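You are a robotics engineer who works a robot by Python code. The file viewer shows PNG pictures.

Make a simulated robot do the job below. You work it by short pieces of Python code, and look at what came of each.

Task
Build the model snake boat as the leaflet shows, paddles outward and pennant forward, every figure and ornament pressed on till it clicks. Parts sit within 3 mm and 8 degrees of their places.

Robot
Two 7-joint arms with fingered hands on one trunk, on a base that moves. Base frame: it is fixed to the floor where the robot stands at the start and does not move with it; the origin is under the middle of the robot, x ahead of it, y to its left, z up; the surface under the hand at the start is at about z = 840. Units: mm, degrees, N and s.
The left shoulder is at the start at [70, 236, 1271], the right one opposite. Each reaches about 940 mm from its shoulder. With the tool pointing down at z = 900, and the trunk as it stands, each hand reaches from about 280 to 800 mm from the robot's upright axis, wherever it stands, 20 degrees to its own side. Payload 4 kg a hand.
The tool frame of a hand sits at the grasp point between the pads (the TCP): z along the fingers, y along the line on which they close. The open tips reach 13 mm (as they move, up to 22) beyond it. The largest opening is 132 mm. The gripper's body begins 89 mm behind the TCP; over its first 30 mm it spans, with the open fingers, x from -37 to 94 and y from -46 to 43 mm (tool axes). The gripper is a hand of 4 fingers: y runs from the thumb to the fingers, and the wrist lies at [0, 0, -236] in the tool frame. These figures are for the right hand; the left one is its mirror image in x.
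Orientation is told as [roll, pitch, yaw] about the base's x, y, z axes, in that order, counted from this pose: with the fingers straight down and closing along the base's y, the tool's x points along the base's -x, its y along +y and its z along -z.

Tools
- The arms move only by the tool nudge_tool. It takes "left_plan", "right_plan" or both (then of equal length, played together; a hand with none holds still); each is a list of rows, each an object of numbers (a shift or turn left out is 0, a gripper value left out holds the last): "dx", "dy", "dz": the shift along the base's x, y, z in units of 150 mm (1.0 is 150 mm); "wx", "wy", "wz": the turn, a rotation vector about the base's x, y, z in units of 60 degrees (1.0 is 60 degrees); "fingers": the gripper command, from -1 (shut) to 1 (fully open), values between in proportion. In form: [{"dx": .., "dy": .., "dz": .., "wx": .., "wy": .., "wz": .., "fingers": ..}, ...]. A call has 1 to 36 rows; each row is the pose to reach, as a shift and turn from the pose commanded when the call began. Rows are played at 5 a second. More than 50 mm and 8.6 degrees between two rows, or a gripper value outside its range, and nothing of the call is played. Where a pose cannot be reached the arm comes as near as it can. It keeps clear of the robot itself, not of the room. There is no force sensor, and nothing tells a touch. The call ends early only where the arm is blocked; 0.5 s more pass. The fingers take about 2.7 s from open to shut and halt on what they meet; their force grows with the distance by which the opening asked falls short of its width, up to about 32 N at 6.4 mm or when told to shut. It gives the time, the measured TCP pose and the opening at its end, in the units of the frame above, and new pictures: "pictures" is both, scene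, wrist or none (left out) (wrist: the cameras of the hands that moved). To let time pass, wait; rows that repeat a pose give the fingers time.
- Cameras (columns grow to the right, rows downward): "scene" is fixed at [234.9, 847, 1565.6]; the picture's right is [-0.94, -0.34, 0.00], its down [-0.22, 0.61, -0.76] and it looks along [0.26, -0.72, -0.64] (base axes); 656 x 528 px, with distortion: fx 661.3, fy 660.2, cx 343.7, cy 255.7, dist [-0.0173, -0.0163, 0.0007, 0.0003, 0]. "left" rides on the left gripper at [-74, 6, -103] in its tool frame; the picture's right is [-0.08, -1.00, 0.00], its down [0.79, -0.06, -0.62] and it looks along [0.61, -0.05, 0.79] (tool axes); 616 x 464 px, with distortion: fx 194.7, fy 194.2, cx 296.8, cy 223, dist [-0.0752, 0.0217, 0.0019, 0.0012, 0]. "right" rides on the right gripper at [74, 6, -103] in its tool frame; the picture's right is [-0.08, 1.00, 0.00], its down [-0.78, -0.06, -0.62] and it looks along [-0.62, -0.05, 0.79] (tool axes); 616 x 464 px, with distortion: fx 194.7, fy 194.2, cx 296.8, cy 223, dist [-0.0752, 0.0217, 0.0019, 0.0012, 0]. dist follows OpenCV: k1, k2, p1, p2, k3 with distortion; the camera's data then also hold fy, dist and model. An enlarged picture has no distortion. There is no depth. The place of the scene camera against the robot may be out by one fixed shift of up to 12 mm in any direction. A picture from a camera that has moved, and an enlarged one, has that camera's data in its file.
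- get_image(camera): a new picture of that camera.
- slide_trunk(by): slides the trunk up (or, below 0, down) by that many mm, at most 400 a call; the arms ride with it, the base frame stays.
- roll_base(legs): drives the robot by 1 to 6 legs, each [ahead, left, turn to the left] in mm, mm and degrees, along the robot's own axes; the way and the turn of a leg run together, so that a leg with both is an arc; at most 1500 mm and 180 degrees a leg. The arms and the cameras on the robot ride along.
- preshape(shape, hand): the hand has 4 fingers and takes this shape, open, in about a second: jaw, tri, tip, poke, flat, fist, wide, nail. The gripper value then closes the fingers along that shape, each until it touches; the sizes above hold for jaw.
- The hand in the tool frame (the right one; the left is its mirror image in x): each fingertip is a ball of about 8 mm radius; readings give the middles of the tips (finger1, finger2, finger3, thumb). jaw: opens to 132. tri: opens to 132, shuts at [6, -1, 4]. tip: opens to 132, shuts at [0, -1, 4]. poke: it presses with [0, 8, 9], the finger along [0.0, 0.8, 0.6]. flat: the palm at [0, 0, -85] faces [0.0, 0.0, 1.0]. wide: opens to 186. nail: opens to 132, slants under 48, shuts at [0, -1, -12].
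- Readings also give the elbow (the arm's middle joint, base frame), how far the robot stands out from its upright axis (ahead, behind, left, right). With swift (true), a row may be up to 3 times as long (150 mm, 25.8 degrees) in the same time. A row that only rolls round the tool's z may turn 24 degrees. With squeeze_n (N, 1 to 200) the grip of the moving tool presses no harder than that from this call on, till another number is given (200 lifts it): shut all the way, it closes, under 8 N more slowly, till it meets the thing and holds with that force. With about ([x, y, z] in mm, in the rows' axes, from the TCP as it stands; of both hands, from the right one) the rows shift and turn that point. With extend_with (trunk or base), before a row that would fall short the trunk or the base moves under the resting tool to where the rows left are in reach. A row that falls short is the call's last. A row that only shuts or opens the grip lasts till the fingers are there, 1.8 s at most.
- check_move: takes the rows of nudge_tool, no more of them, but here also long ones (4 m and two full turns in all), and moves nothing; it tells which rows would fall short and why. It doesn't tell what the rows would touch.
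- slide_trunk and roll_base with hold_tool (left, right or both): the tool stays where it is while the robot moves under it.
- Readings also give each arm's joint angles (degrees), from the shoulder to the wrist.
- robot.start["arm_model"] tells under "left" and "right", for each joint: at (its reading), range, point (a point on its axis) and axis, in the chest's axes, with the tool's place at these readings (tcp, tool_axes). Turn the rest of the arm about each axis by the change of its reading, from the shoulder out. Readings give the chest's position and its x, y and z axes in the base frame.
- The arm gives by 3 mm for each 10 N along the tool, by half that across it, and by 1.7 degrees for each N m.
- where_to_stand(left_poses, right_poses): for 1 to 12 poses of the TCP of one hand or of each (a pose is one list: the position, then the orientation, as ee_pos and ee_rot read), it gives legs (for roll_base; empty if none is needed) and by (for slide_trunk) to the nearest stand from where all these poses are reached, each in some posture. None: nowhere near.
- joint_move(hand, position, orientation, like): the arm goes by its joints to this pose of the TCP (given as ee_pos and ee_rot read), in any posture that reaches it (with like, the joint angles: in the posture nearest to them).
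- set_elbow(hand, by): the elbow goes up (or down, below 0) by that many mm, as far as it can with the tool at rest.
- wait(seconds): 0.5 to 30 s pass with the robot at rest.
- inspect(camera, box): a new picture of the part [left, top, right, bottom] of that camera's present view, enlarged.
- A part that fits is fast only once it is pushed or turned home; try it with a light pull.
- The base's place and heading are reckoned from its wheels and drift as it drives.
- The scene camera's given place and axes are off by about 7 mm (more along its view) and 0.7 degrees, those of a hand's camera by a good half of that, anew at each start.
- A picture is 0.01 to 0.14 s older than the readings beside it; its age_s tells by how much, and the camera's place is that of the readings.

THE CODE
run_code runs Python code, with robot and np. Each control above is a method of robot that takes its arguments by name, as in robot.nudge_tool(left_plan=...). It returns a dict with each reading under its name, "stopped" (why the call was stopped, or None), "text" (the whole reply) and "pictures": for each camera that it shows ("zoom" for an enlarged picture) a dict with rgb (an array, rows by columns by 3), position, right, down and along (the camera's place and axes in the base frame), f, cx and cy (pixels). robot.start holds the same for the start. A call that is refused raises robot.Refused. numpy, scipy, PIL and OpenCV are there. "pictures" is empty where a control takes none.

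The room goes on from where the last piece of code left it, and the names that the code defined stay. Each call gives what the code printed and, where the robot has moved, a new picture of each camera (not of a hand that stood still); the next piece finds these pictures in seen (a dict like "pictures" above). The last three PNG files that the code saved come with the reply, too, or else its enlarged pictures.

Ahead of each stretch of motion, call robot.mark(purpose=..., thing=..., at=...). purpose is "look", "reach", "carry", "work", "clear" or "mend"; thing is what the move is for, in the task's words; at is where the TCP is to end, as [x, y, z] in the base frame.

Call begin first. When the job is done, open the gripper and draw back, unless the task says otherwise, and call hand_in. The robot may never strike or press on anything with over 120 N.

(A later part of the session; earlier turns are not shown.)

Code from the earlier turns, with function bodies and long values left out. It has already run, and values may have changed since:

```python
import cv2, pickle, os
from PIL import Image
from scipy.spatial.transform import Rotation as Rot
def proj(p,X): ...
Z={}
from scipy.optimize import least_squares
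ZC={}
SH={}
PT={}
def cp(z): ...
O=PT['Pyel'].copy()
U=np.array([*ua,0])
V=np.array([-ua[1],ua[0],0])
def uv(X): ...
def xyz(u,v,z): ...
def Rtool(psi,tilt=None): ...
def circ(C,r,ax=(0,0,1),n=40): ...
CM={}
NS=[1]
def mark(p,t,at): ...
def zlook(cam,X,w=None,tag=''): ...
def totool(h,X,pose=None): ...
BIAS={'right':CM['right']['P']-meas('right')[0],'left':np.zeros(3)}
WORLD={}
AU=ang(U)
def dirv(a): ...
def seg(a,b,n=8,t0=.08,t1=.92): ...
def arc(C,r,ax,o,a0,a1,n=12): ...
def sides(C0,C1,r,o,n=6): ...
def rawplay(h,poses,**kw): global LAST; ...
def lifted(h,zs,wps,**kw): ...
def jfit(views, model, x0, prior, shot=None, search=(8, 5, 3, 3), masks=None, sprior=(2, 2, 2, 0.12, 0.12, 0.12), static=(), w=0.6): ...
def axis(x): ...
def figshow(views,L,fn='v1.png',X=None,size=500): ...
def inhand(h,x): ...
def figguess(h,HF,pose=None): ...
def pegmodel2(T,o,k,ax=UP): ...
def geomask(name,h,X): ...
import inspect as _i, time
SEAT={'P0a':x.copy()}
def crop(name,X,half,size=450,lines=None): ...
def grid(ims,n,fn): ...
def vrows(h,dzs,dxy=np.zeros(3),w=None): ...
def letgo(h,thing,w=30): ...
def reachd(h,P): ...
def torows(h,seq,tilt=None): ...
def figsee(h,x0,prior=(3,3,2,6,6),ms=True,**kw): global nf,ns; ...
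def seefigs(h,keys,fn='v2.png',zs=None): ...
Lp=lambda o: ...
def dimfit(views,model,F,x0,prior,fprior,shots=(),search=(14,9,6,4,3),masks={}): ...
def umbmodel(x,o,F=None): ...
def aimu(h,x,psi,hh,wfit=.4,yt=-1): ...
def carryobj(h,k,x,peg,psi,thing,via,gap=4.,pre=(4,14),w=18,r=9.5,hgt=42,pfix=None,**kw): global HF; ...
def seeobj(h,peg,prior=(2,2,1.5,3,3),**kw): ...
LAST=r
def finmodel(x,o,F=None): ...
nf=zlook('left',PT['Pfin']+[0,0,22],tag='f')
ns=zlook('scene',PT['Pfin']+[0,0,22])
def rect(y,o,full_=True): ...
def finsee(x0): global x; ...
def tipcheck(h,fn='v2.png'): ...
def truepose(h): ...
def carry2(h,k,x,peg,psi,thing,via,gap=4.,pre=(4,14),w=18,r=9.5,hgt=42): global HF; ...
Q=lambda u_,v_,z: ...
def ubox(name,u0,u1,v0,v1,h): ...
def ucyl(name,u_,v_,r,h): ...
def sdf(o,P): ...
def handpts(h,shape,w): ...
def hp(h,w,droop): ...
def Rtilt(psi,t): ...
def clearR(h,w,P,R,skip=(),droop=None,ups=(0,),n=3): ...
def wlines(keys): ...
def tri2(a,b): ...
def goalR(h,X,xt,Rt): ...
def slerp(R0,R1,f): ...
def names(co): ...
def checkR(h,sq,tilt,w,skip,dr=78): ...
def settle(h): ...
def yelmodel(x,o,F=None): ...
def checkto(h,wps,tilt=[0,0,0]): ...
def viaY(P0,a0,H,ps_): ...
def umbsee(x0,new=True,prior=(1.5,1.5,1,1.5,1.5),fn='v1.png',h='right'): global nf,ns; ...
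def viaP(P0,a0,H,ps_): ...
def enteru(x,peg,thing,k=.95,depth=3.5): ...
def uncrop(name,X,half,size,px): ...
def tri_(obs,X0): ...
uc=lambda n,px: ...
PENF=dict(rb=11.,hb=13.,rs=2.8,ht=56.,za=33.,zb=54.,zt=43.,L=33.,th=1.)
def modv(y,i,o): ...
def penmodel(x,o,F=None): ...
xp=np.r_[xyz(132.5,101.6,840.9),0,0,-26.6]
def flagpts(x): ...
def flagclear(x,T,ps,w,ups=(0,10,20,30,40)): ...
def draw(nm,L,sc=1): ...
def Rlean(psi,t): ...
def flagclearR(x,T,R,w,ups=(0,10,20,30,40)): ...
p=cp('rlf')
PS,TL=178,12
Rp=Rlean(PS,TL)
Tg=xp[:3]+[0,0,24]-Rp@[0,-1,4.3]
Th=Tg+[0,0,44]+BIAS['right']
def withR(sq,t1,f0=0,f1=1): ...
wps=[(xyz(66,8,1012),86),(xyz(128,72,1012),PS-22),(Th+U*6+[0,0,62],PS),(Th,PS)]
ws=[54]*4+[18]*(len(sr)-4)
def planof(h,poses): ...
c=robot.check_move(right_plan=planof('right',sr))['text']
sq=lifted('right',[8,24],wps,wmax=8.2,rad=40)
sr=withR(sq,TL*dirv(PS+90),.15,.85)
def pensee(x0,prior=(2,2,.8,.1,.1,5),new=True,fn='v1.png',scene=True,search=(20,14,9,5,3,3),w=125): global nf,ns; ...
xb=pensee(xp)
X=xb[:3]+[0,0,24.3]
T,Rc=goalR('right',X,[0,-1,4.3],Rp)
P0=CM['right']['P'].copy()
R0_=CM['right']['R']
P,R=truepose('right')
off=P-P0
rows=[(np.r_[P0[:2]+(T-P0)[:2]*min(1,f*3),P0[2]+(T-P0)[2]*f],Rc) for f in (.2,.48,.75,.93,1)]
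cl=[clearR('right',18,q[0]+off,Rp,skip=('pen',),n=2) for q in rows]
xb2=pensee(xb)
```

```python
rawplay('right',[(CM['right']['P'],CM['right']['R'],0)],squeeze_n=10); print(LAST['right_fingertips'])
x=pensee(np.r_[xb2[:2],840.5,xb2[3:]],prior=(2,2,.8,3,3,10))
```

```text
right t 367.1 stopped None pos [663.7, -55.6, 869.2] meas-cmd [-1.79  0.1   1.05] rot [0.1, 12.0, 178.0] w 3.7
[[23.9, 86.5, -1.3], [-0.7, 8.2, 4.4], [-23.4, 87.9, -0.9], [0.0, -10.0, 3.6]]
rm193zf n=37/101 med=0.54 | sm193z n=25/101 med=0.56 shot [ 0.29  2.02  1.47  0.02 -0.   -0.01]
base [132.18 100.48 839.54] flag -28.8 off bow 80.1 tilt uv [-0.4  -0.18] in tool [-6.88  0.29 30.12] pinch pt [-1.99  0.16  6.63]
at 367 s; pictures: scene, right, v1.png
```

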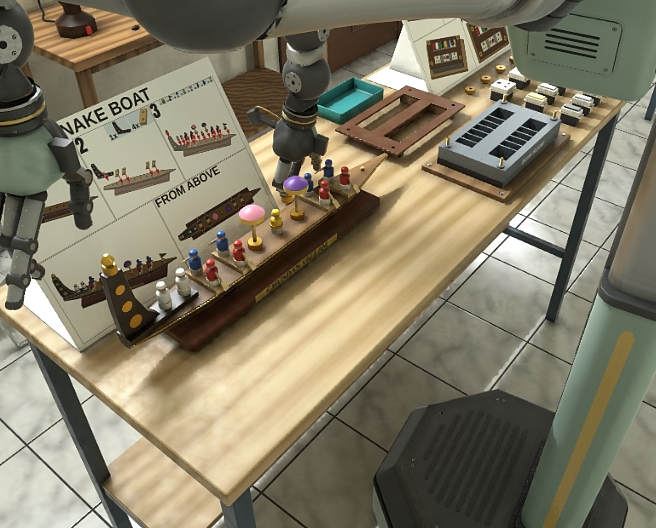

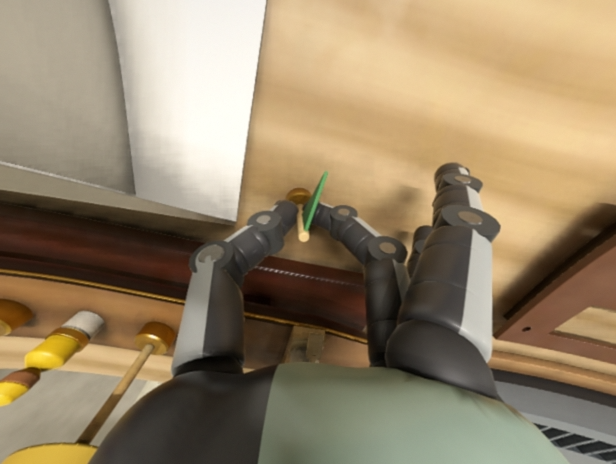

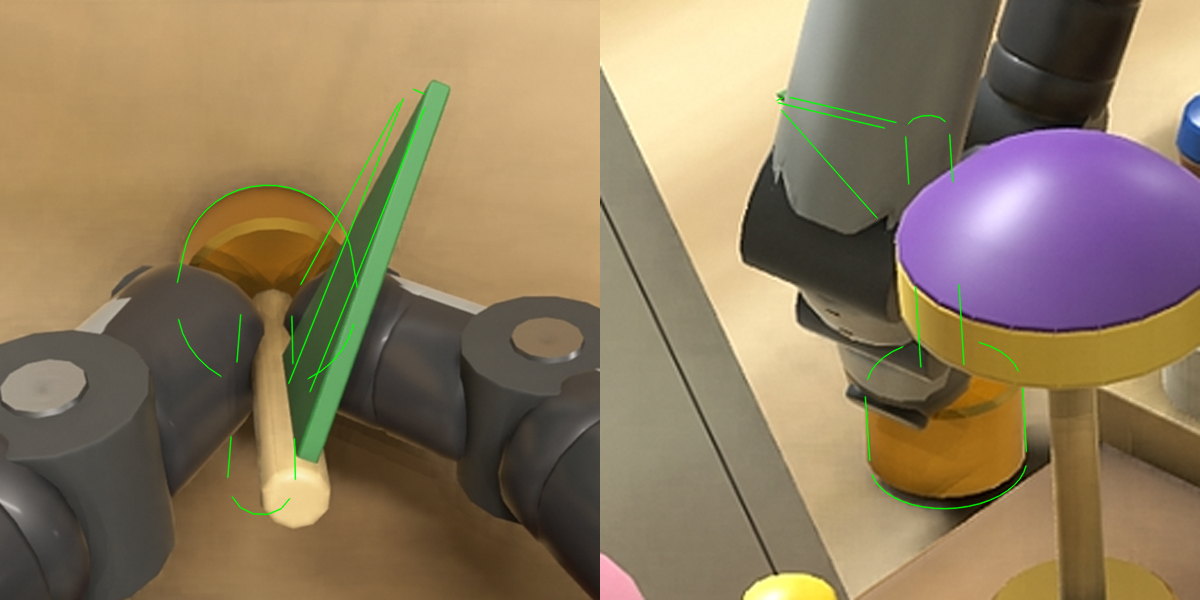

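```python
def penheld(x,o,F=None):
    F=F or PENF; B=x[:3]; ax=axis(x); P=lambda z:B+ax*z
    if np.linalg.norm(o-B)>330: return penmodel(x,o,F)
    d=dirv(x[5]); d=d-ax*(d@ax); d/=np.linalg.norm(d); nn=np.cross(ax,d); s=1. if (o-B)@nn>0 else -1.
    L=[arc(P(0),F['rb'],ax,o,-70,40,22),arc(P(F['ht']-.5),F['rs']-.1,ax,o,80,280,12)]
    r0=2.; tip=P(F['zt'])+d*F['L']; up=P(F['zb'])+d*r0; lo=P(F['za'])+d*r0
    L+=[seg(up+k*nn*F['th'],tip+k*nn*F['th'],12,.12,.97) for k in(1,-1)]
    L+=[seg(lo+s*nn*F['th'],tip+s*nn*F['th'],8,.45,.9),seg(tip+nn*F['th']*.6,tip-nn*F['th']*.6,4)]
    L+=[sides(P(34),P(F['ht']-2),F['rs'],o,8)[SD]]
    return L
SD=1
def penfit(x0,tl=(-1,1,3,5),lat=(-1.5,0,1.5),prior=(2,2,1.,4,4,10)):
    P,R=truepose('right'); M={nf:np.zeros(Z[nf]['rgb'].shape[:2],bool)}; res=[]; c=x0[:3]+axis(x0)*25
    for t in tl:
        for b in lat:
            xs=x0.copy(); xs[3:5]+=(R@[0,t,0])[:2]; xs[:3]=c+R@[0,b,0]-axis(xs)*25
            xx,info=jfit([nf],penheld,xs,np.array(prior,float),masks=M,search=(14,9,5,3)); n,N=map(int,info.split()[1][2:].split('/')); med=float(info.split()[2][4:]); res.append((n/N-med*.5,xx,info))
    res.sort(key=lambda r:-r[0])
    for r_ in res[:3]: print(round(r_[0],2),r_[1],r_[2][:30])
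    return res[0][1]
def penrep(x):
    pose=truepose('right'); print('base',uv(x[:3]),'flag',round(x[5],1),'off bow',round(x[5]-AU,1),'tilt uv',np.degrees([axis(x)@U,axis(x)@V]),'in tool',totool('right',x[:3],pose),'pinch pt',totool('right',x[:3]+axis(x)*25,pose))
x1=penfit(np.r_[xb2[:2],840.8,0,0,-27.5]); penrep(x1)
figshow([nf,ns],lambda o:penheld(x1,o),'v1.png',size=600)
```

```text
0.75 [664.23 -53.77 842.71  -0.38  -2.71 -27.47] rm193zf n=75/78 med=0.42 shot 
0.75 [664.23 -53.78 842.72  -0.37  -2.69 -27.47] rm193zf n=75/78 med=0.43 shot 
0.75 [664.22 -53.78 842.7   -0.37  -2.7  -27.48] rm193zf n=75/78 med=0.43 shot 
base [131.93 101.3  842.71] flag -27.5 off bow 81.4 tilt uv [2.68 0.52] in tool [-5.39  0.3  27.19] pinch pt [-0.39  1.54  2.73]
at 367 s; pictures: v1.png
```

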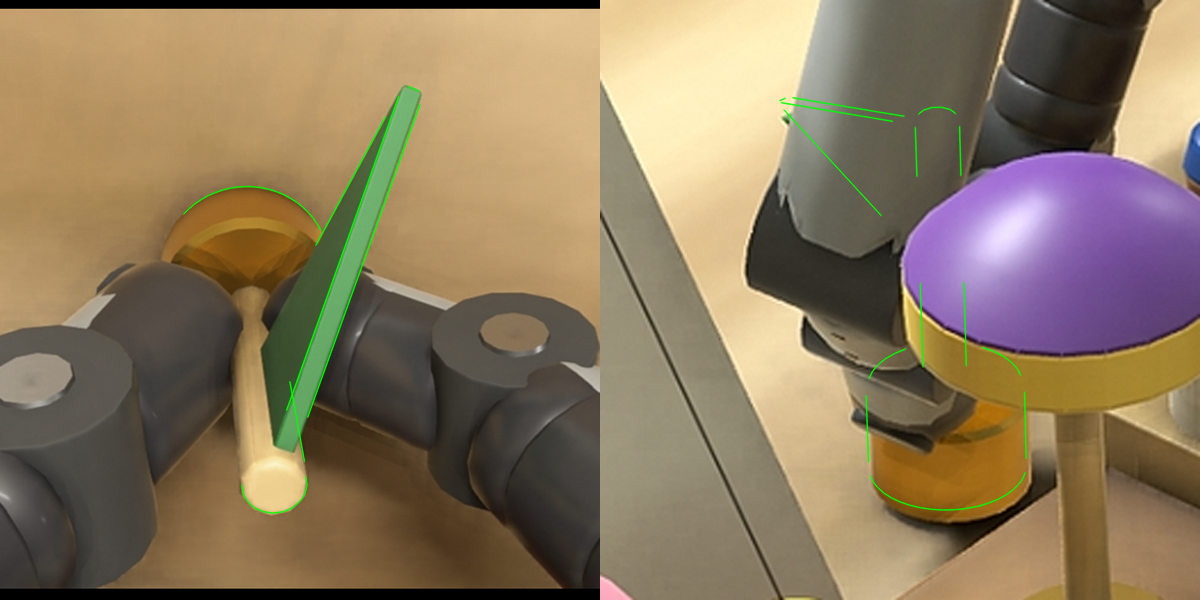

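```python
SD=0
SH[ZC[nf][1]][2]=0.
x1=penfit(np.r_[x1[:2],841.,x1[3:]],tl=(0,),lat=(0,)); penrep(x1)
pose=truepose('right'); HF=inhand('right',x1); HF['r']=11; HF['h']=56
dd=dirv(x1[5]); HF['fl']=dd@pose[1]
dyaw=AU-x1[5]; Rz=Rot.from_rotvec([0,0,np.radians(dyaw)]).as_matrix(); tl=np.cross(Rz@axis(x1),[0,0,1.]); dR=Rot.from_rotvec(tl).as_matrix()@Rz
Rf=dR@CM['right']['R']; psf=PS+dyaw; Hn=PT['Ppen']+[0,0,4.5]-(dR@pose[1])@HF['p']+BIAS['right']+[-.5,0,0]
print(dyaw,psf,np.degrees(tl),uv(Hn))
P0=CM['right']['P'].copy()
wps=[(P0+U*3+[0,0,50],PS-2),(xyz(192,84,952),PS-30),(xyz(229,14,958),psf+4),(Hn+[0,0,14],psf),(Hn,psf)]
sq=lifted('right',[4,14,30],wps,wmax=8.0,rad=35); n=len(sq); Rs=CM['right']['R']
sr=[]
for i,q in enumerate(sq):
    f=np.clip((q[1]-PS)/dyaw,0,1); sr.append((q[0],Rot.from_rotvec(tl*f).as_matrix()@Rot.from_rotvec([0,0,np.radians(dyaw*f)]).as_matrix()@Rs))
off=pose[0]-P0
def penpts(P,R):
    B=P+R@HF['p']; ax=R@HF['ax']; d=R@HF['fl']; return np.vstack([circ(B,11,ax,12),circ(B+ax*14,11,ax,12),[B+ax*43+d*r for r in(10,20,34)]])
for (P,R),q in zip(sr,sq):
    W=penpts(P+off,R); c2=sorted((round(float(sdf(o,W).min()),1),k) for k,o in WORLD.items() if k not in('pen',) and (o['kind'] in('box','leaf','leaf2') or np.linalg.norm(o['c']-P[:2])<200))[:1]
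    print(np.round(uv(P)),round(q[1]),clearR('right',4,P+off,R,skip=('pen',),droop=78,n=1),c2,round(reachd('right',P)))
print(robot.check_move(right_plan=planof('right',sr))['text'])
```

```text
0.77 [664.25 -53.77 841.36  -0.36  -2.73 -27.44] rm193zf n=78/78 med=0.46 shot 
base [131.92 101.33 841.36] flag -27.4 off bow 81.4 tilt uv [2.7  0.54] in tool [-5.34  0.3  27.09] pinch pt [-0.34  1.54  2.63]
-81.41750402769728 96.58249597230272 [-0.05  2.75  0.  ] [229.04   2.73 936.5 ]
[133. 103. 872.] 178 [(8.4, 'leaf')] [(31.2, 'leaf')] 594
[133. 103. 882.] 178 [(8.4, 'leaf')] [(31.2, 'leaf')] 589
[133. 103. 898.] 178 [(8.4, 'leaf')] [(31.2, 'leaf')] 581
[137. 103. 914.] 176 [(15.2, 'leaf')] [(35.1, 'leaf')] 572
[150.  98. 926.] 169 [(36.4, 'leaf')] [(36.1, 'Bl1')] 556
[165.  93. 936.] 162 [(35.9, 'Bl1')] [(31.5, 'Bl1')] 540
[178.  87. 943.] 154 [(36.2, 'Bl1')] [(29.5, 'Bl1')] 525
[189.  79. 948.] 147 [(37.4, 'Bl1')] [(30.2, 'Bl1')] 512
[197.  70. 952.] 139 [(39.2, 'Bl1')] [(32.7, 'Bl1')] 499
[204.  60. 954.] 132 [(39.1, 'Bl1')] [(35.9, 'hull2')] 487
[210.  49. 955.] 124 [(36.8, 'Bl1')] [(31.9, 'hull2')] 475
[216.  38. 956.] 117 [(36.1, 'Bl1')] [(31.2, 'hull2')] 464
[222.  27. 956.] 109 [(37.7, 'Bl1')] [(26.8, 'Ppen')] 452
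[227.  15. 956.] 102 [(40.3, 'Ppen')] [(24.3, 'Ppen')] 441
[229.   4. 949.] 97 [(33.3, 'Ppen')] [(18.5, 'Ppen')] 436
[229.   3. 936.] 97 [(20.7, 'Ppen')] [(7.2, 'Ppen')] 441
every row is in reach
right fingertips at the last pose, as now bent (base frame): [[454.0, -146.0, 947.0], [528.0, -116.0, 934.0], [447.0, -102.0, 938.0], [547.0, -113.0, 934.0]]
at 367 s; pictures: scene
```

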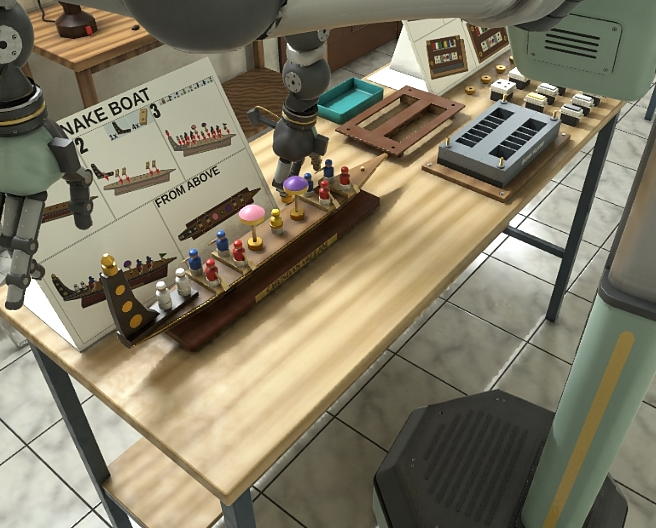

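```python
sr[-1]=(sr[-1][0]+[0,0,1.5],sr[-1][1])
WORLD.pop('pen',None)
mark('carry','pennant',sr[-1][0]); rawplay('right',sr); CM['right']['psi']=float(psf); time.sleep(.8)
def penguess():
    P,R=truepose('right'); d=R@HF['fl']; return np.r_[figguess('right',HF,(P,R)),np.degrees(np.arctan2(d[1],d[0]))]
xg=penguess()
nf=zlook('right',xg[:3]+[0,0,28]+dirv(xg[5])*6,w=125,tag='f'); ns=zlook('scene',xg[:3]+[0,0,22])
x2=penfit(xg,tl=(-1.5,0,1.5),lat=(-1,0,1)); penrep(x2)
figshow([nf,ns],lambda o:penheld(x2,o)+([circ(PT['Ppen'],3,[0,0,1],12),circ(PT['Ppen']-[0,0,6.5],4,[0,0,1],12)] if np.linalg.norm(o-O[:3] if len(O)==3 else 0)>500 else []),'v1.png',size=700)
```

```text
right t 370.8 stopped None pos [536.5, -114.6, 938.9] meas-cmd [-3.06 -0.79  0.9 ] rot [2.9, 11.7, 97.7] w 3.6
Traceback (most recent call last):
  File "code255", line 5, in penguess
    P,R=truepose('right'); d=R@HF['fl']; return np.r_[figguess('right',HF,(P,R)),np.degrees(np.arctan2(d[1],d[0]))]
        ~~~~~~~~^^^^^^^^^
  File "code185", line 10, in truepose
    sh=h[0]+'m%d'%NS[0]; cp(sh); p=Z[sh]; R=p['_R']@MNT[h][1].T; c=np.array(p['position']); P=c-R@MNT[h][0]
                         ~~^^^^
  File "code7", line 37, in cp
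    def cp(z): return campose(z,CAL,SH)
                      ~~~~~~~^^^^^^^^^^
  File "code22", line 21, in campose
    p=Z[z]; cam,shot=ZC[z]
      ~^^^
KeyError: 'rm194'
at 371 s; pictures: scene, right
```

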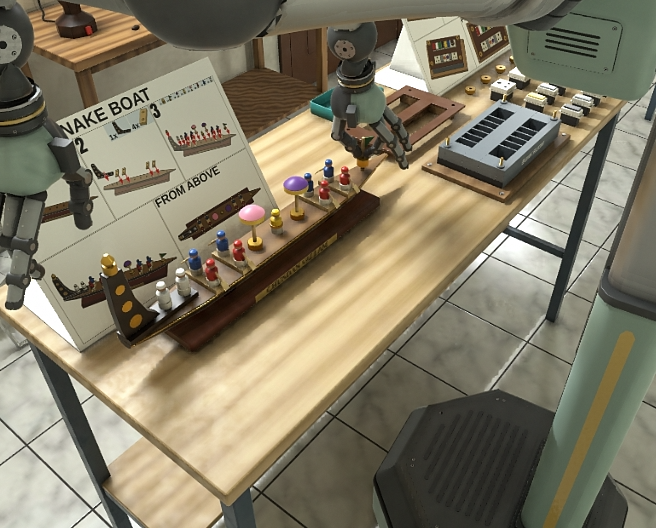

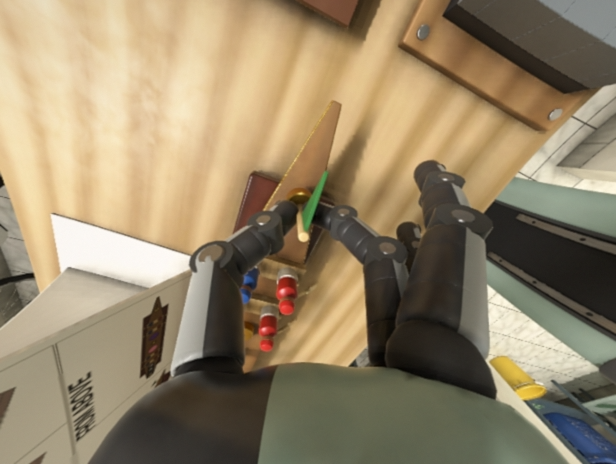

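```python
nf=zlook('right',PT['Ppen']+[0,0,34]+U*6,w=125,tag='f'); ns=zlook('scene',PT['Ppen']+[0,0,14])
SH[ZC[nf][1]]=np.zeros(6)
seefigs('right',['P4n','P3n'],fn='v3.png')
xg=penguess()
x2=penfit(xg,tl=(-1.5,0,1.5),lat=(-1,0,1)); penrep(x2)
pegl=lambda o:pegmodel2(PT['Ppen'],o,'Ppen')
figshow([nf,ns],lambda o:penheld(x2,o)+(pegl(o) if np.linalg.norm(o-x2[:3])>330 else []),'v1.png',size=700)
nb=zlook('right',PT['bow'],tag='bow'); Image.fromarray(crop(nb,PT['bow'],14,500,lines=[circ(PT['bow'],.5,[0,0,1],8)])).save('v2.png')
```

```text
P4n [-0.28 -0.97  1.22] rm194zFP4n n=77/78 med=0.41 shot [
P3n [-0.31 -1.4   1.17] rm194zFP3n n=77/78 med=0.59 shot [
localize rm194 [ 0.27 -0.1  -0.2  -0.   -0.01  0.01] res {'FP4n': [-0.3, -0.1], 'FP3n': [0.3, 0.1]}
0.82 [ 536.3  -115.43  911.13    0.25    0.1  -108.52] rm194zf n=78/78 med=0.35 shot 
0.82 [ 536.31 -115.43  911.13    0.24    0.1  -108.54] rm194zf n=78/78 med=0.36 shot 
0.81 [ 536.31 -115.42  911.1     0.25    0.11 -108.53] rm194zf n=78/78 med=0.37 shot 
base [231.62   0.17 911.13] flag -108.5 off bow 0.3 tilt uv [-0.17  0.2 ] in tool [-5.27  0.35 26.82] pinch pt [-0.22  1.52  2.36]
at 371 s; pictures: v3.png, v1.png, v2.png
```

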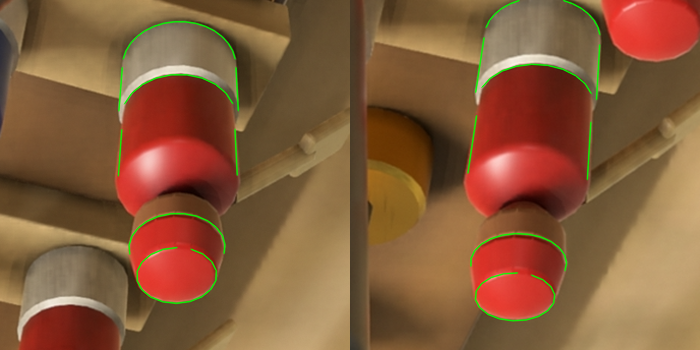

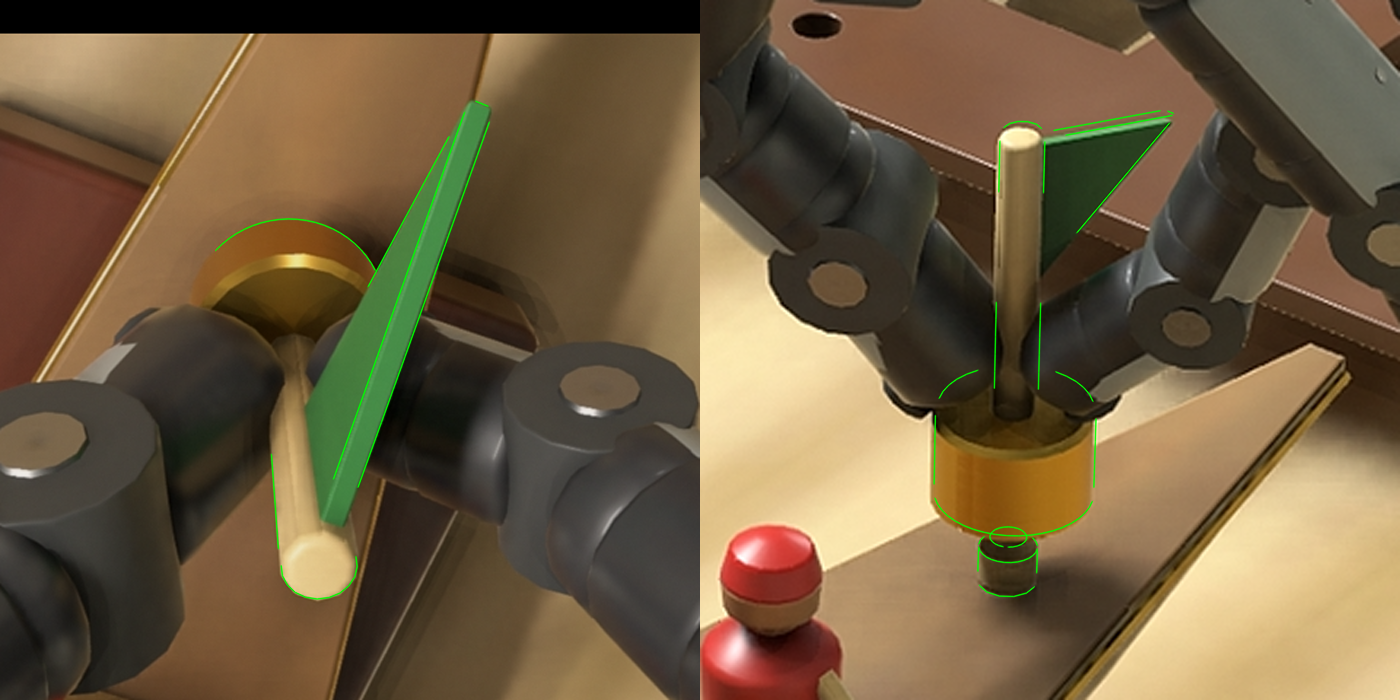

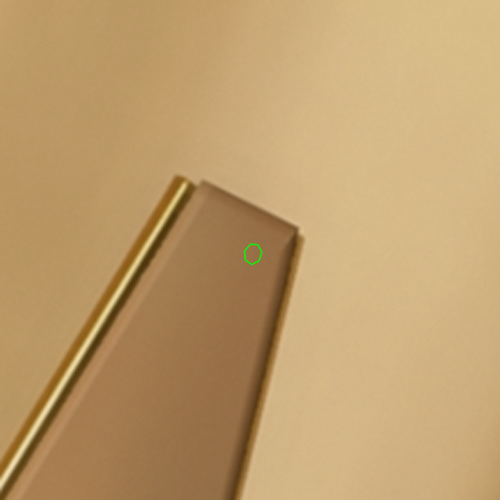

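```python
def penheld(x,o,F=None):
    F=F or PENF; B=x[:3]; ax=axis(x); P=lambda z:B+ax*z
    d=dirv(x[5]); d=d-ax*(d@ax); d/=np.linalg.norm(d); nn=np.cross(ax,d); s=1. if (o-B)@nn>0 else -1.
    r0=2.; tip=P(F['zt'])+d*F['L']; up=P(F['zb'])+d*r0; lo=P(F['za'])+d*r0
    if np.linalg.norm(o-B)>330:
        return [arc(P(0),F['rb'],ax,o,-80,80,24)]+sides(P(0),P(F['hb']-2),F['rb'],o,7)+sides(P(34),P(F['ht']-1),F['rs'],o,7)+[arc(P(F['ht']-.4),F['rs']-.3,ax,o,110,250,6),seg(up-s*nn*F['th'],tip-s*nn*F['th'],8,.2,.95),seg(lo+s*nn*F['th'],tip+s*nn*F['th'],8,.3,.9)]
    L=[arc(P(0),F['rb'],ax,o,-70,40,22),arc(P(F['ht']-.5),F['rs']-.1,ax,o,80,280,12)]
    L+=[seg(up+k*nn*F['th'],tip+k*nn*F['th'],12,.12,.97) for k in(1,-1)]
    L+=[seg(lo+s*nn*F['th'],tip+s*nn*F['th'],8,.45,.9),seg(tip+nn*F['th']*.6,tip-nn*F['th']*.6,4)]
    return L+[sides(P(34),P(F['ht']-2),F['rs'],o,8)[SD]]
NOM=lambda v:np.zeros(Z[v]['rgb'].shape[:2],bool)
# sizes from this good pair of views
xx,FF=dimfit([nf,ns],penheld,dict(PENF),x2,np.array([3,3,3,2,2,3.]),.4,search=(9,6,4,3)); print(uv(xx[:3]),xx[3:],FF)
def penjoint(x0,prior=(2,2,2,2,2,4),fn='v1.png',search=(9,5,3,3)):
    x,info=jfit([nf,ns],penheld,x0,np.array(prior,float),shot=ZC[nf][1],search=search,masks={v:NOM(v) for v in(nf,ns)}); print(info); penrep(x)
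    figshow([nf,ns],lambda o:penheld(x,o),fn,size=600); print('off peg uv',np.array([(x[:3]-PT['Ppen'])@U,(x[:3]-PT['Ppen'])@V,x[2]-PT['Ppen'][2]])); return x
x3=penjoint(x2)
nbs=zlook('scene',PT['bow'],tag='bow')
Lb=[np.array([xyz(305,-3,898.3),xyz(305,3,898.3)]),np.array([xyz(300,0,898.3),xyz(305,0,898.3)])]
grid([crop(nb,xyz(303,0,898),12,500,lines=Lb),crop(nbs,xyz(303,0,898),12,500,lines=Lb)],2,'v2.png')
```

```text
med 0.3406706315563022 [78, 74]
[231.28   0.28 910.65] [  -0.02    0.34 -108.83] {'rb': 10.92, 'hb': 14.0, 'rs': 2.88, 'ht': 55.87, 'za': 32.7, 'zb': 53.74, 'zt': 41.6, 'L': 34.02, 'th': 0.92}
rm194zf n=78/78 med=0.39 | sm194z n=74/74 med=0.30 | pegs [ 0.2 -0.3  0.1  0.3] shot [ 0.32  0.38 -0.74  0.03 -0.07  0.07]
base [231.01   0.25 910.56] flag -108.5 off bow 0.3 tilt uv [-0.1   0.04] in tool [-5.27  0.25 26.86] pinch pt [-0.23  1.47  2.41]
off peg uv [0.87 0.46 5.73]
at 371 s; pictures: v1.png, v2.png
```

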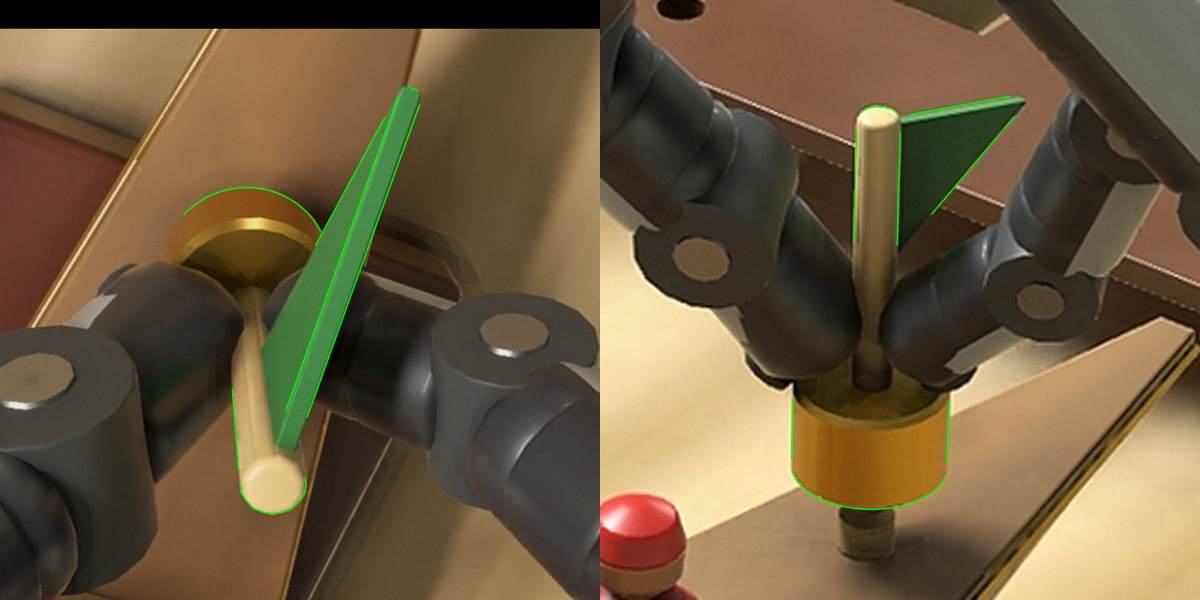

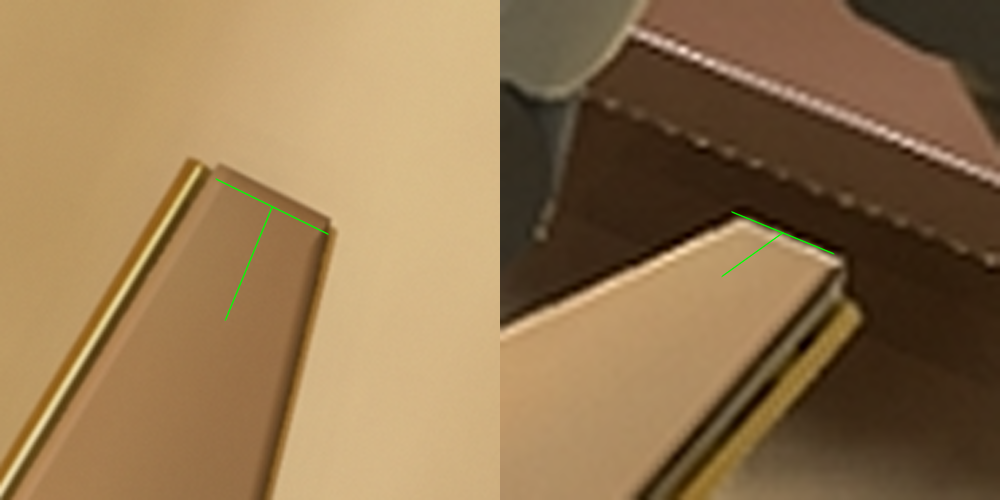

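```python
PENF.update(FF)
def pennew(x0,prior=(1,1,3,2,2,4),fn='v1.png',search=(14,9,5,3,3)):
    global nf,ns
    nf=zlook('right',x0[:3]+[0,0,28]+dirv(x0[5])*6,w=125,tag='f'); ns=zlook('scene',x0[:3]+[0,0,22]); sh=ZC[nf][1]; SH[sh]=np.zeros(6)
    xg=penguess(); xh=penfit(xg,tl=(-1.5,0,1.5),lat=(-1,0,1))
    # scene alone for height
    best=None
    for dz in(0,1.5,3,-1.5):
        xs,info=jfit([ns],penheld,x0+[0,0,dz,0,0,0],np.array([.7,.7,3,2,2,4.]),masks={ns:NOM(ns)},search=(7,4,3)); n,N=map(int,info.split()[1][2:].split('/')); sc=n/N-float(info.split()[2][4:])*.5
        if best is None or sc>best[0]: best=(sc,xs)
    xs=best[1]; SH[sh]=np.r_[xs[:3]-xh[:3],0,0,0]
    return penjoint(np.r_[xs[:3],xh[3:]],prior=prior,fn=fn,search=(7,4,3,3))
d=-(U*.75+V*.3); d[2]=0; g=x3[2]-PT['Ppen'][2]
mark('carry','pennant',CM['right']['P']+d+[0,0,-g-7])
rawplay('right',vrows('right',[-(g-2.8),-(g-1.2),-g-1.75,-g-3.5],d))
x4=pennew(np.r_[x3[:3]+d+[0,0,-g-3.3],x3[3:]])
```

```text
right t 372.0 stopped None pos [536.7, -112.8, 930.4] meas-cmd [-2.82  0.21  1.63] rot [2.9, 11.7, 97.7] w 3.6
0.88 [ 535.2  -114.67  900.86    0.4     2.   -108.76] rm195zf n=78/78 med=0.24 shot 
0.88 [ 535.21 -114.69  900.88    0.4     2.01 -108.78] rm195zf n=78/78 med=0.25 shot 
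0.88 [ 535.21 -114.68  900.87    0.4     2.   -108.78] rm195zf n=78/78 med=0.25 shot 
rm195zf n=78/78 med=0.27 | sm195z n=74/74 med=0.30 shot [ 1.48  0.05  1.21  0.03 -0.06  0.  ]
base [230.61   0.45 902.11] flag -108.8 off bow 0.1 tilt uv [-1.95 -0.37] in tool [-5.05  0.37 27.39] pinch pt [-0.83  1.43  2.78]
off peg uv [ 0.47  0.66 -2.73]
at 372 s; pictures: scene, right, v1.png
```

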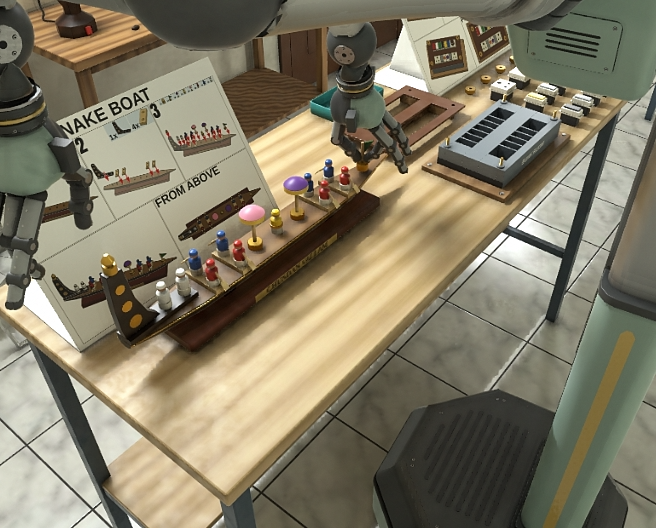

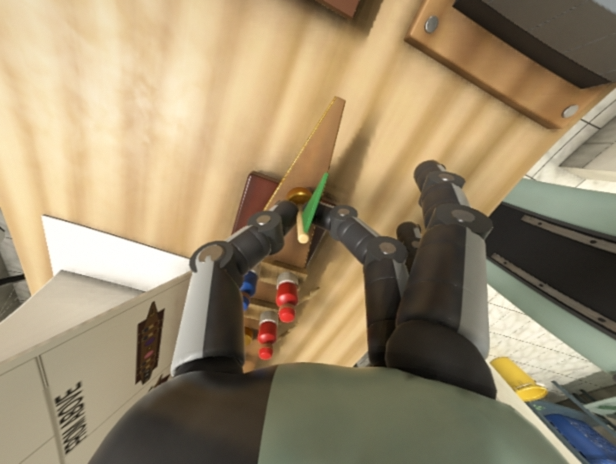

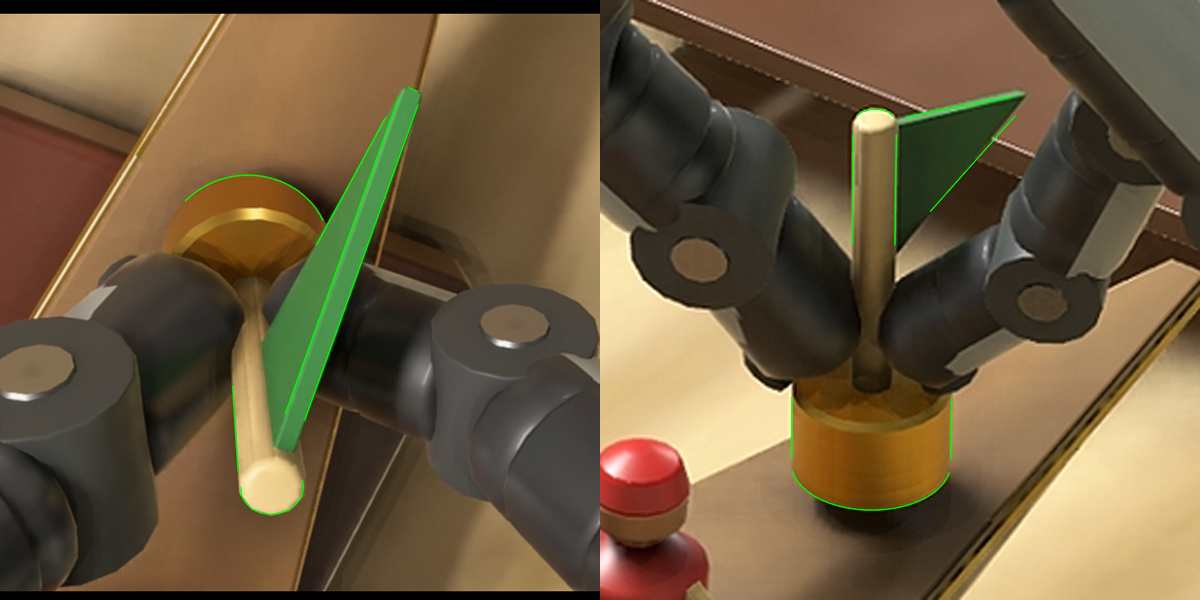

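```python
g=x4[2]-(PT['Ppen'][2]-7); over=5.5; d=U*.8
mark('work','pennant',CM['right']['P']+d+[0,0,-g-over])
rawplay('right',vrows('right',[-g*.3,-g*.8,-g-over*.35,-g-over*.75,-g-over],d)); print(LAST['right_fingertips'])
x5=pennew(np.r_[x4[:2],PT['Ppen'][2]-7,0,0,x4[5]])
```

```text
right t 373.1 stopped None pos [537.3, -113.8, 925.2] meas-cmd [-1.96 -0.03  6.2 ] rot [2.9, 11.6, 97.7] w 4.0
[[23.4, 77.2, 4.5], [-0.7, 8.2, 4.4], [-23.3, 78.2, 4.0], [-0.2, -10.5, 3.2]]
0.88 [ 535.95 -115.27  898.59    0.2     0.64 -108.94] rm196zf n=78/78 med=0.25 shot 
0.87 [ 535.95 -115.28  898.62    0.21    0.64 -108.93] rm196zf n=78/78 med=0.26 shot 
0.87 [ 535.95 -115.27  898.59    0.2     0.66 -108.93] rm196zf n=78/78 med=0.26 shot 
rm196zf n=78/78 med=0.28 | sm196z n=74/74 med=0.25 shot [ 0.52  0.46 -0.62  0.03 -0.04  0.01]
base [230.84   0.25 898.03] flag -108.9 off bow -0.1 tilt uv [-0.56 -0.11] in tool [-5.37 -0.04 26.6 ] pinch pt [-0.49  1.14  2.11]
off peg uv [ 0.71  0.46 -6.8 ]
at 373 s; pictures: scene, right, v1.png
```

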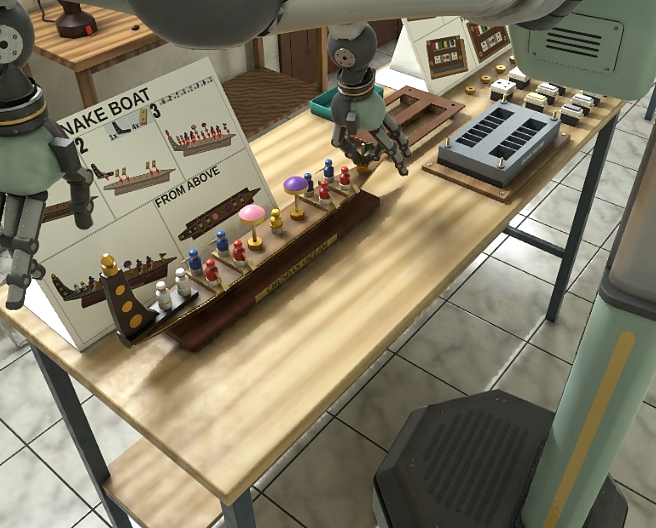

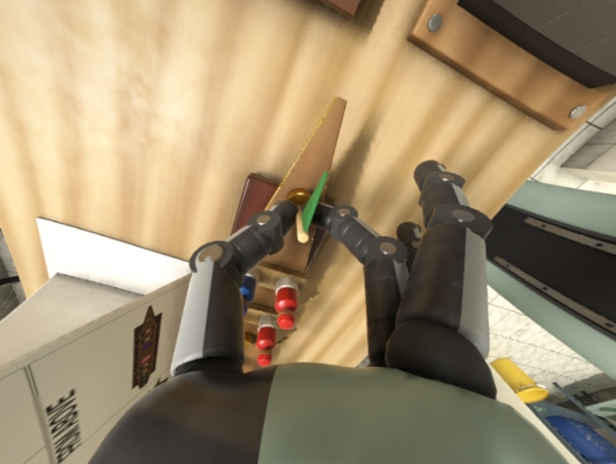

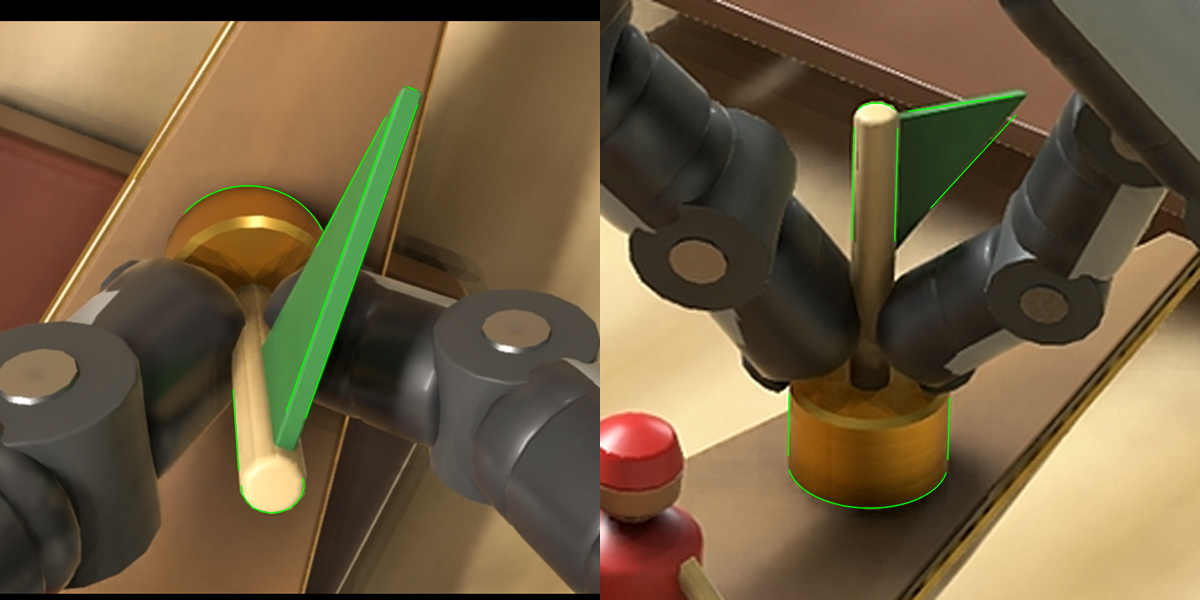

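```python
t=over+3.3
mark('work','pennant',CM['right']['P']+[0,0,t])
rawplay('right',vrows('right',[t*.3,t*.55,t*.8,t]),squeeze_n=2.5)
x6=pennew(x5); print('rise',x6[2]-x5[2])
```

```text
right t 374.4 stopped None pos [536.9, -113.7, 927.9] meas-cmd [-2.36  0.07  0.1 ] rot [3.0, 11.7, 97.6] w 3.6
0.89 [ 535.14 -115.38  898.6     0.19    0.43 -108.92] rm197zf n=78/78 med=0.23 shot 
0.86 [ 535.14 -115.36  898.54    0.19    0.44 -108.92] rm197zf n=78/78 med=0.27 shot 
0.86 [ 535.14 -115.36  898.54    0.18    0.44 -108.93] rm197zf n=78/78 med=0.27 shot 
rm197zf n=78/78 med=0.27 | sm197z n=74/74 med=0.26 shot [ 1.42  0.48 -0.4   0.02 -0.03  0.01]
base [230.88   0.29 897.98] flag -108.9 off bow -0.1 tilt uv [-0.42 -0.05] in tool [-5.65  0.19 29.45] pinch pt [-0.79  1.39  4.95]
off peg uv [ 0.75  0.5  -6.85]
rise -0.0495077327340141
at 374 s; pictures: scene, v1.png
```

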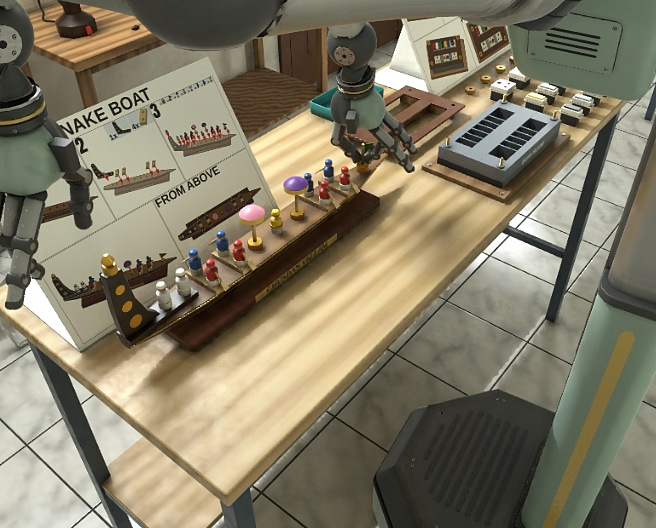

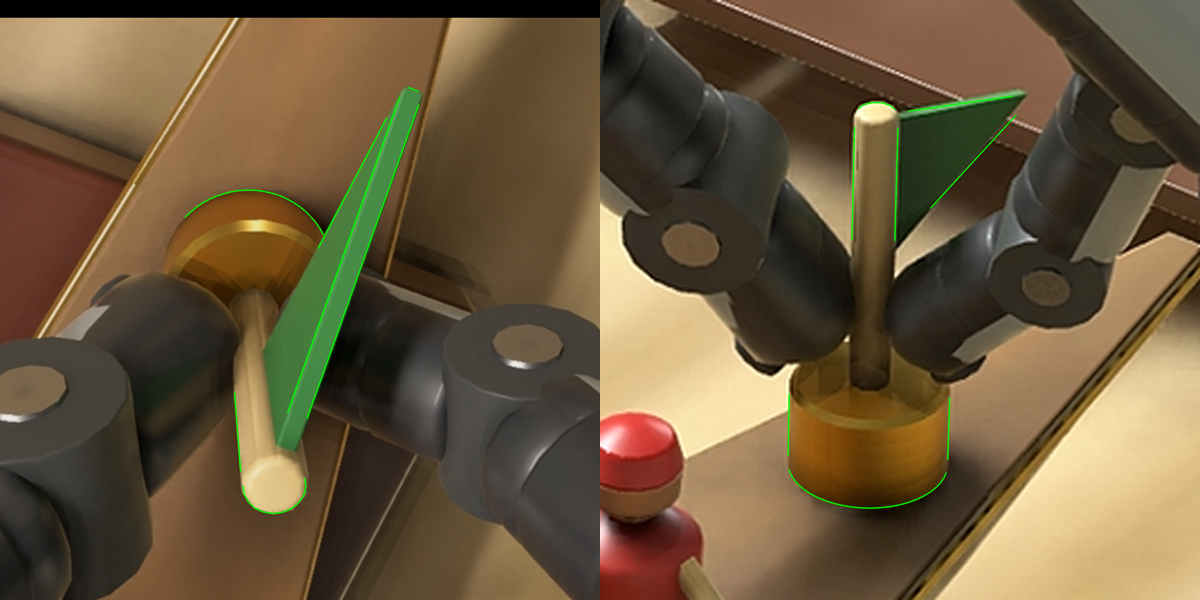

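```python
SEAT['Ppen']=x6
letgo('right','pennant',26)
P0=CM['right']['P'].copy(); psf=CM['right']['psi']; Tend=xyz(255,-50,1062)
sq=lifted('right',[10,28,52],[(P0+[0,0,78],psf),(Tend,psf)],wmax=8.2,rad=35); sr=withR(sq,np.zeros(3),.45,1)
off=truepose('right')[0]-P0 if ('rm%d'%NS[0]) in Z else np.array([-1.5,.4,0])
print([ (flagclearR(x6,P+off,R,26,(0,)),clearR('right',26 if i<4 else 80,P+off,R,skip=('Ppen',),n=1)[0],round(reachd('right',P))) for i,(P,R) in enumerate(sr)])
c=robot.check_move(right_plan=planof('right',sr))['text']; print(c); assert 'every row is in reach' in c
assert min(flagclearR(x6,P+off,R,26,(0,)) for P,R in sr)>4 and min(reachd('right',P) for P,R in sr)>285
mark('clear','pennant',Tend)
rawplay('right',[(P,R,80 if i>=4 else None) for i,(P,R) in enumerate(sr)])
```

```text
right t 376.3 stopped None pos [535.9, -114.5, 928.3] meas-cmd [-3.36 -0.73 -0.5 ] rot [3.0, 11.7, 97.6] w 24.8
[(np.float64(9.5), (27.3, 'hull2'), 439), (np.float64(9.8), (41.3, 'Bl1'), 430), (np.float64(23.8), (52.9, 'Bl1'), 420), (np.float64(35.9), (61.1, 'Bl1'), 414), (np.float64(55.1), (73.2, 'Bl1'), 392), (np.float64(76.4), (95.9, 'Bl1'), 364), (np.float64(93.3), (112.5, 'R3'), 346), (np.float64(102.4), (120.1, 'R3'), 337)]
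every row is in reach
right fingertips at the last pose, as now bent (base frame): [[379.0, -157.0, 1075.0], [458.0, -124.0, 1058.0], [378.0, -111.0, 1072.0], [500.0, -119.0, 1059.0]]
right t 378.3 stopped None pos [477.3, -119.9, 1063.3] meas-cmd [-3.97  1.44  1.3 ] rot [-0.2, 0.1, 96.9] w 79.4
at 378 s; pictures: scene, right
```

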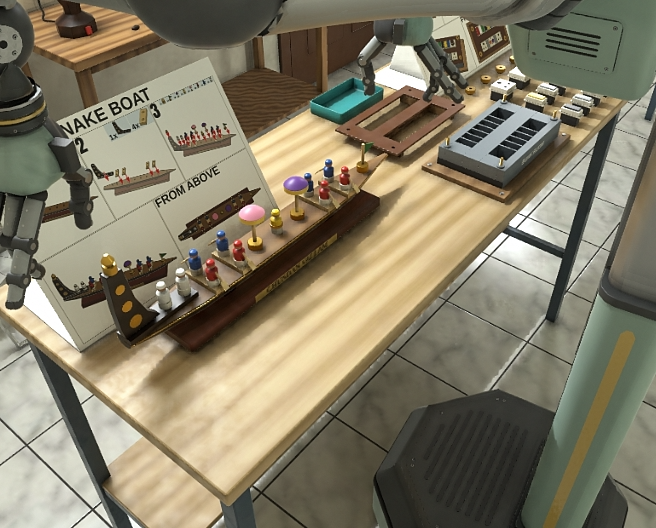

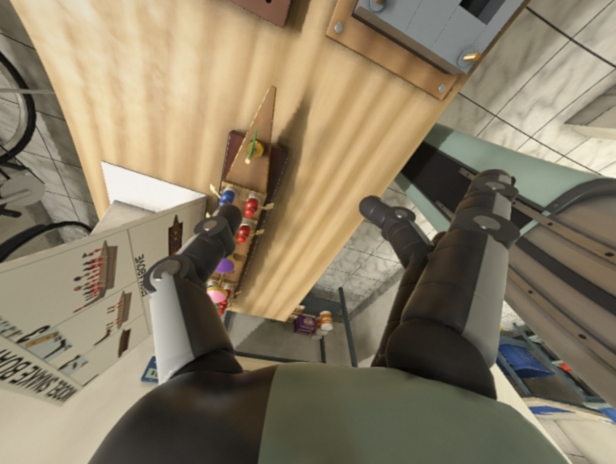

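```python
a=robot.inspect(camera='scene',box=[90,190,290,360])['pictures']['zoom']['rgb']
b=robot.inspect(camera='scene',box=[230,125,400,265])['pictures']['zoom']['rgb']
c=robot.inspect(camera='scene',box=[170,175,275,255])['pictures']['zoom']['rgb']
d=robot.inspect(camera='scene',box=[40,220,190,335])['pictures']['zoom']['rgb']
rs=lambda im:cv2.resize(im,(800,644),interpolation=cv2.INTER_CUBIC)
Image.fromarray(np.vstack([np.hstack([rs(a),rs(b)]),np.hstack([rs(d),rs(c)])])).save('v1.png')
now=robot.get_image(camera='scene')['pictures']['scene']['rgb']; st=robot.start['pictures']['scene']['rgb']
Image.fromarray(np.hstack([st,now])).resize((1968,792),Image.BICUBIC).save('v2.png')
e=robot.inspect(camera='right',box=[180,80,340,260])['pictures']['zoom']['rgb']
f_=robot.get_image(camera='left')['pictures']['left']['rgb']
Image.fromarray(np.hstack([cv2.resize(e,None,fx=700/e.shape[0],fy=700/e.shape[0]),cv2.resize(f_,None,fx=700/f_.shape[0],fy=700/f_.shape[0])])).save('v3.png')
```

```text
at 378 s; pictures: v1.png, v2.png, v3.png
```

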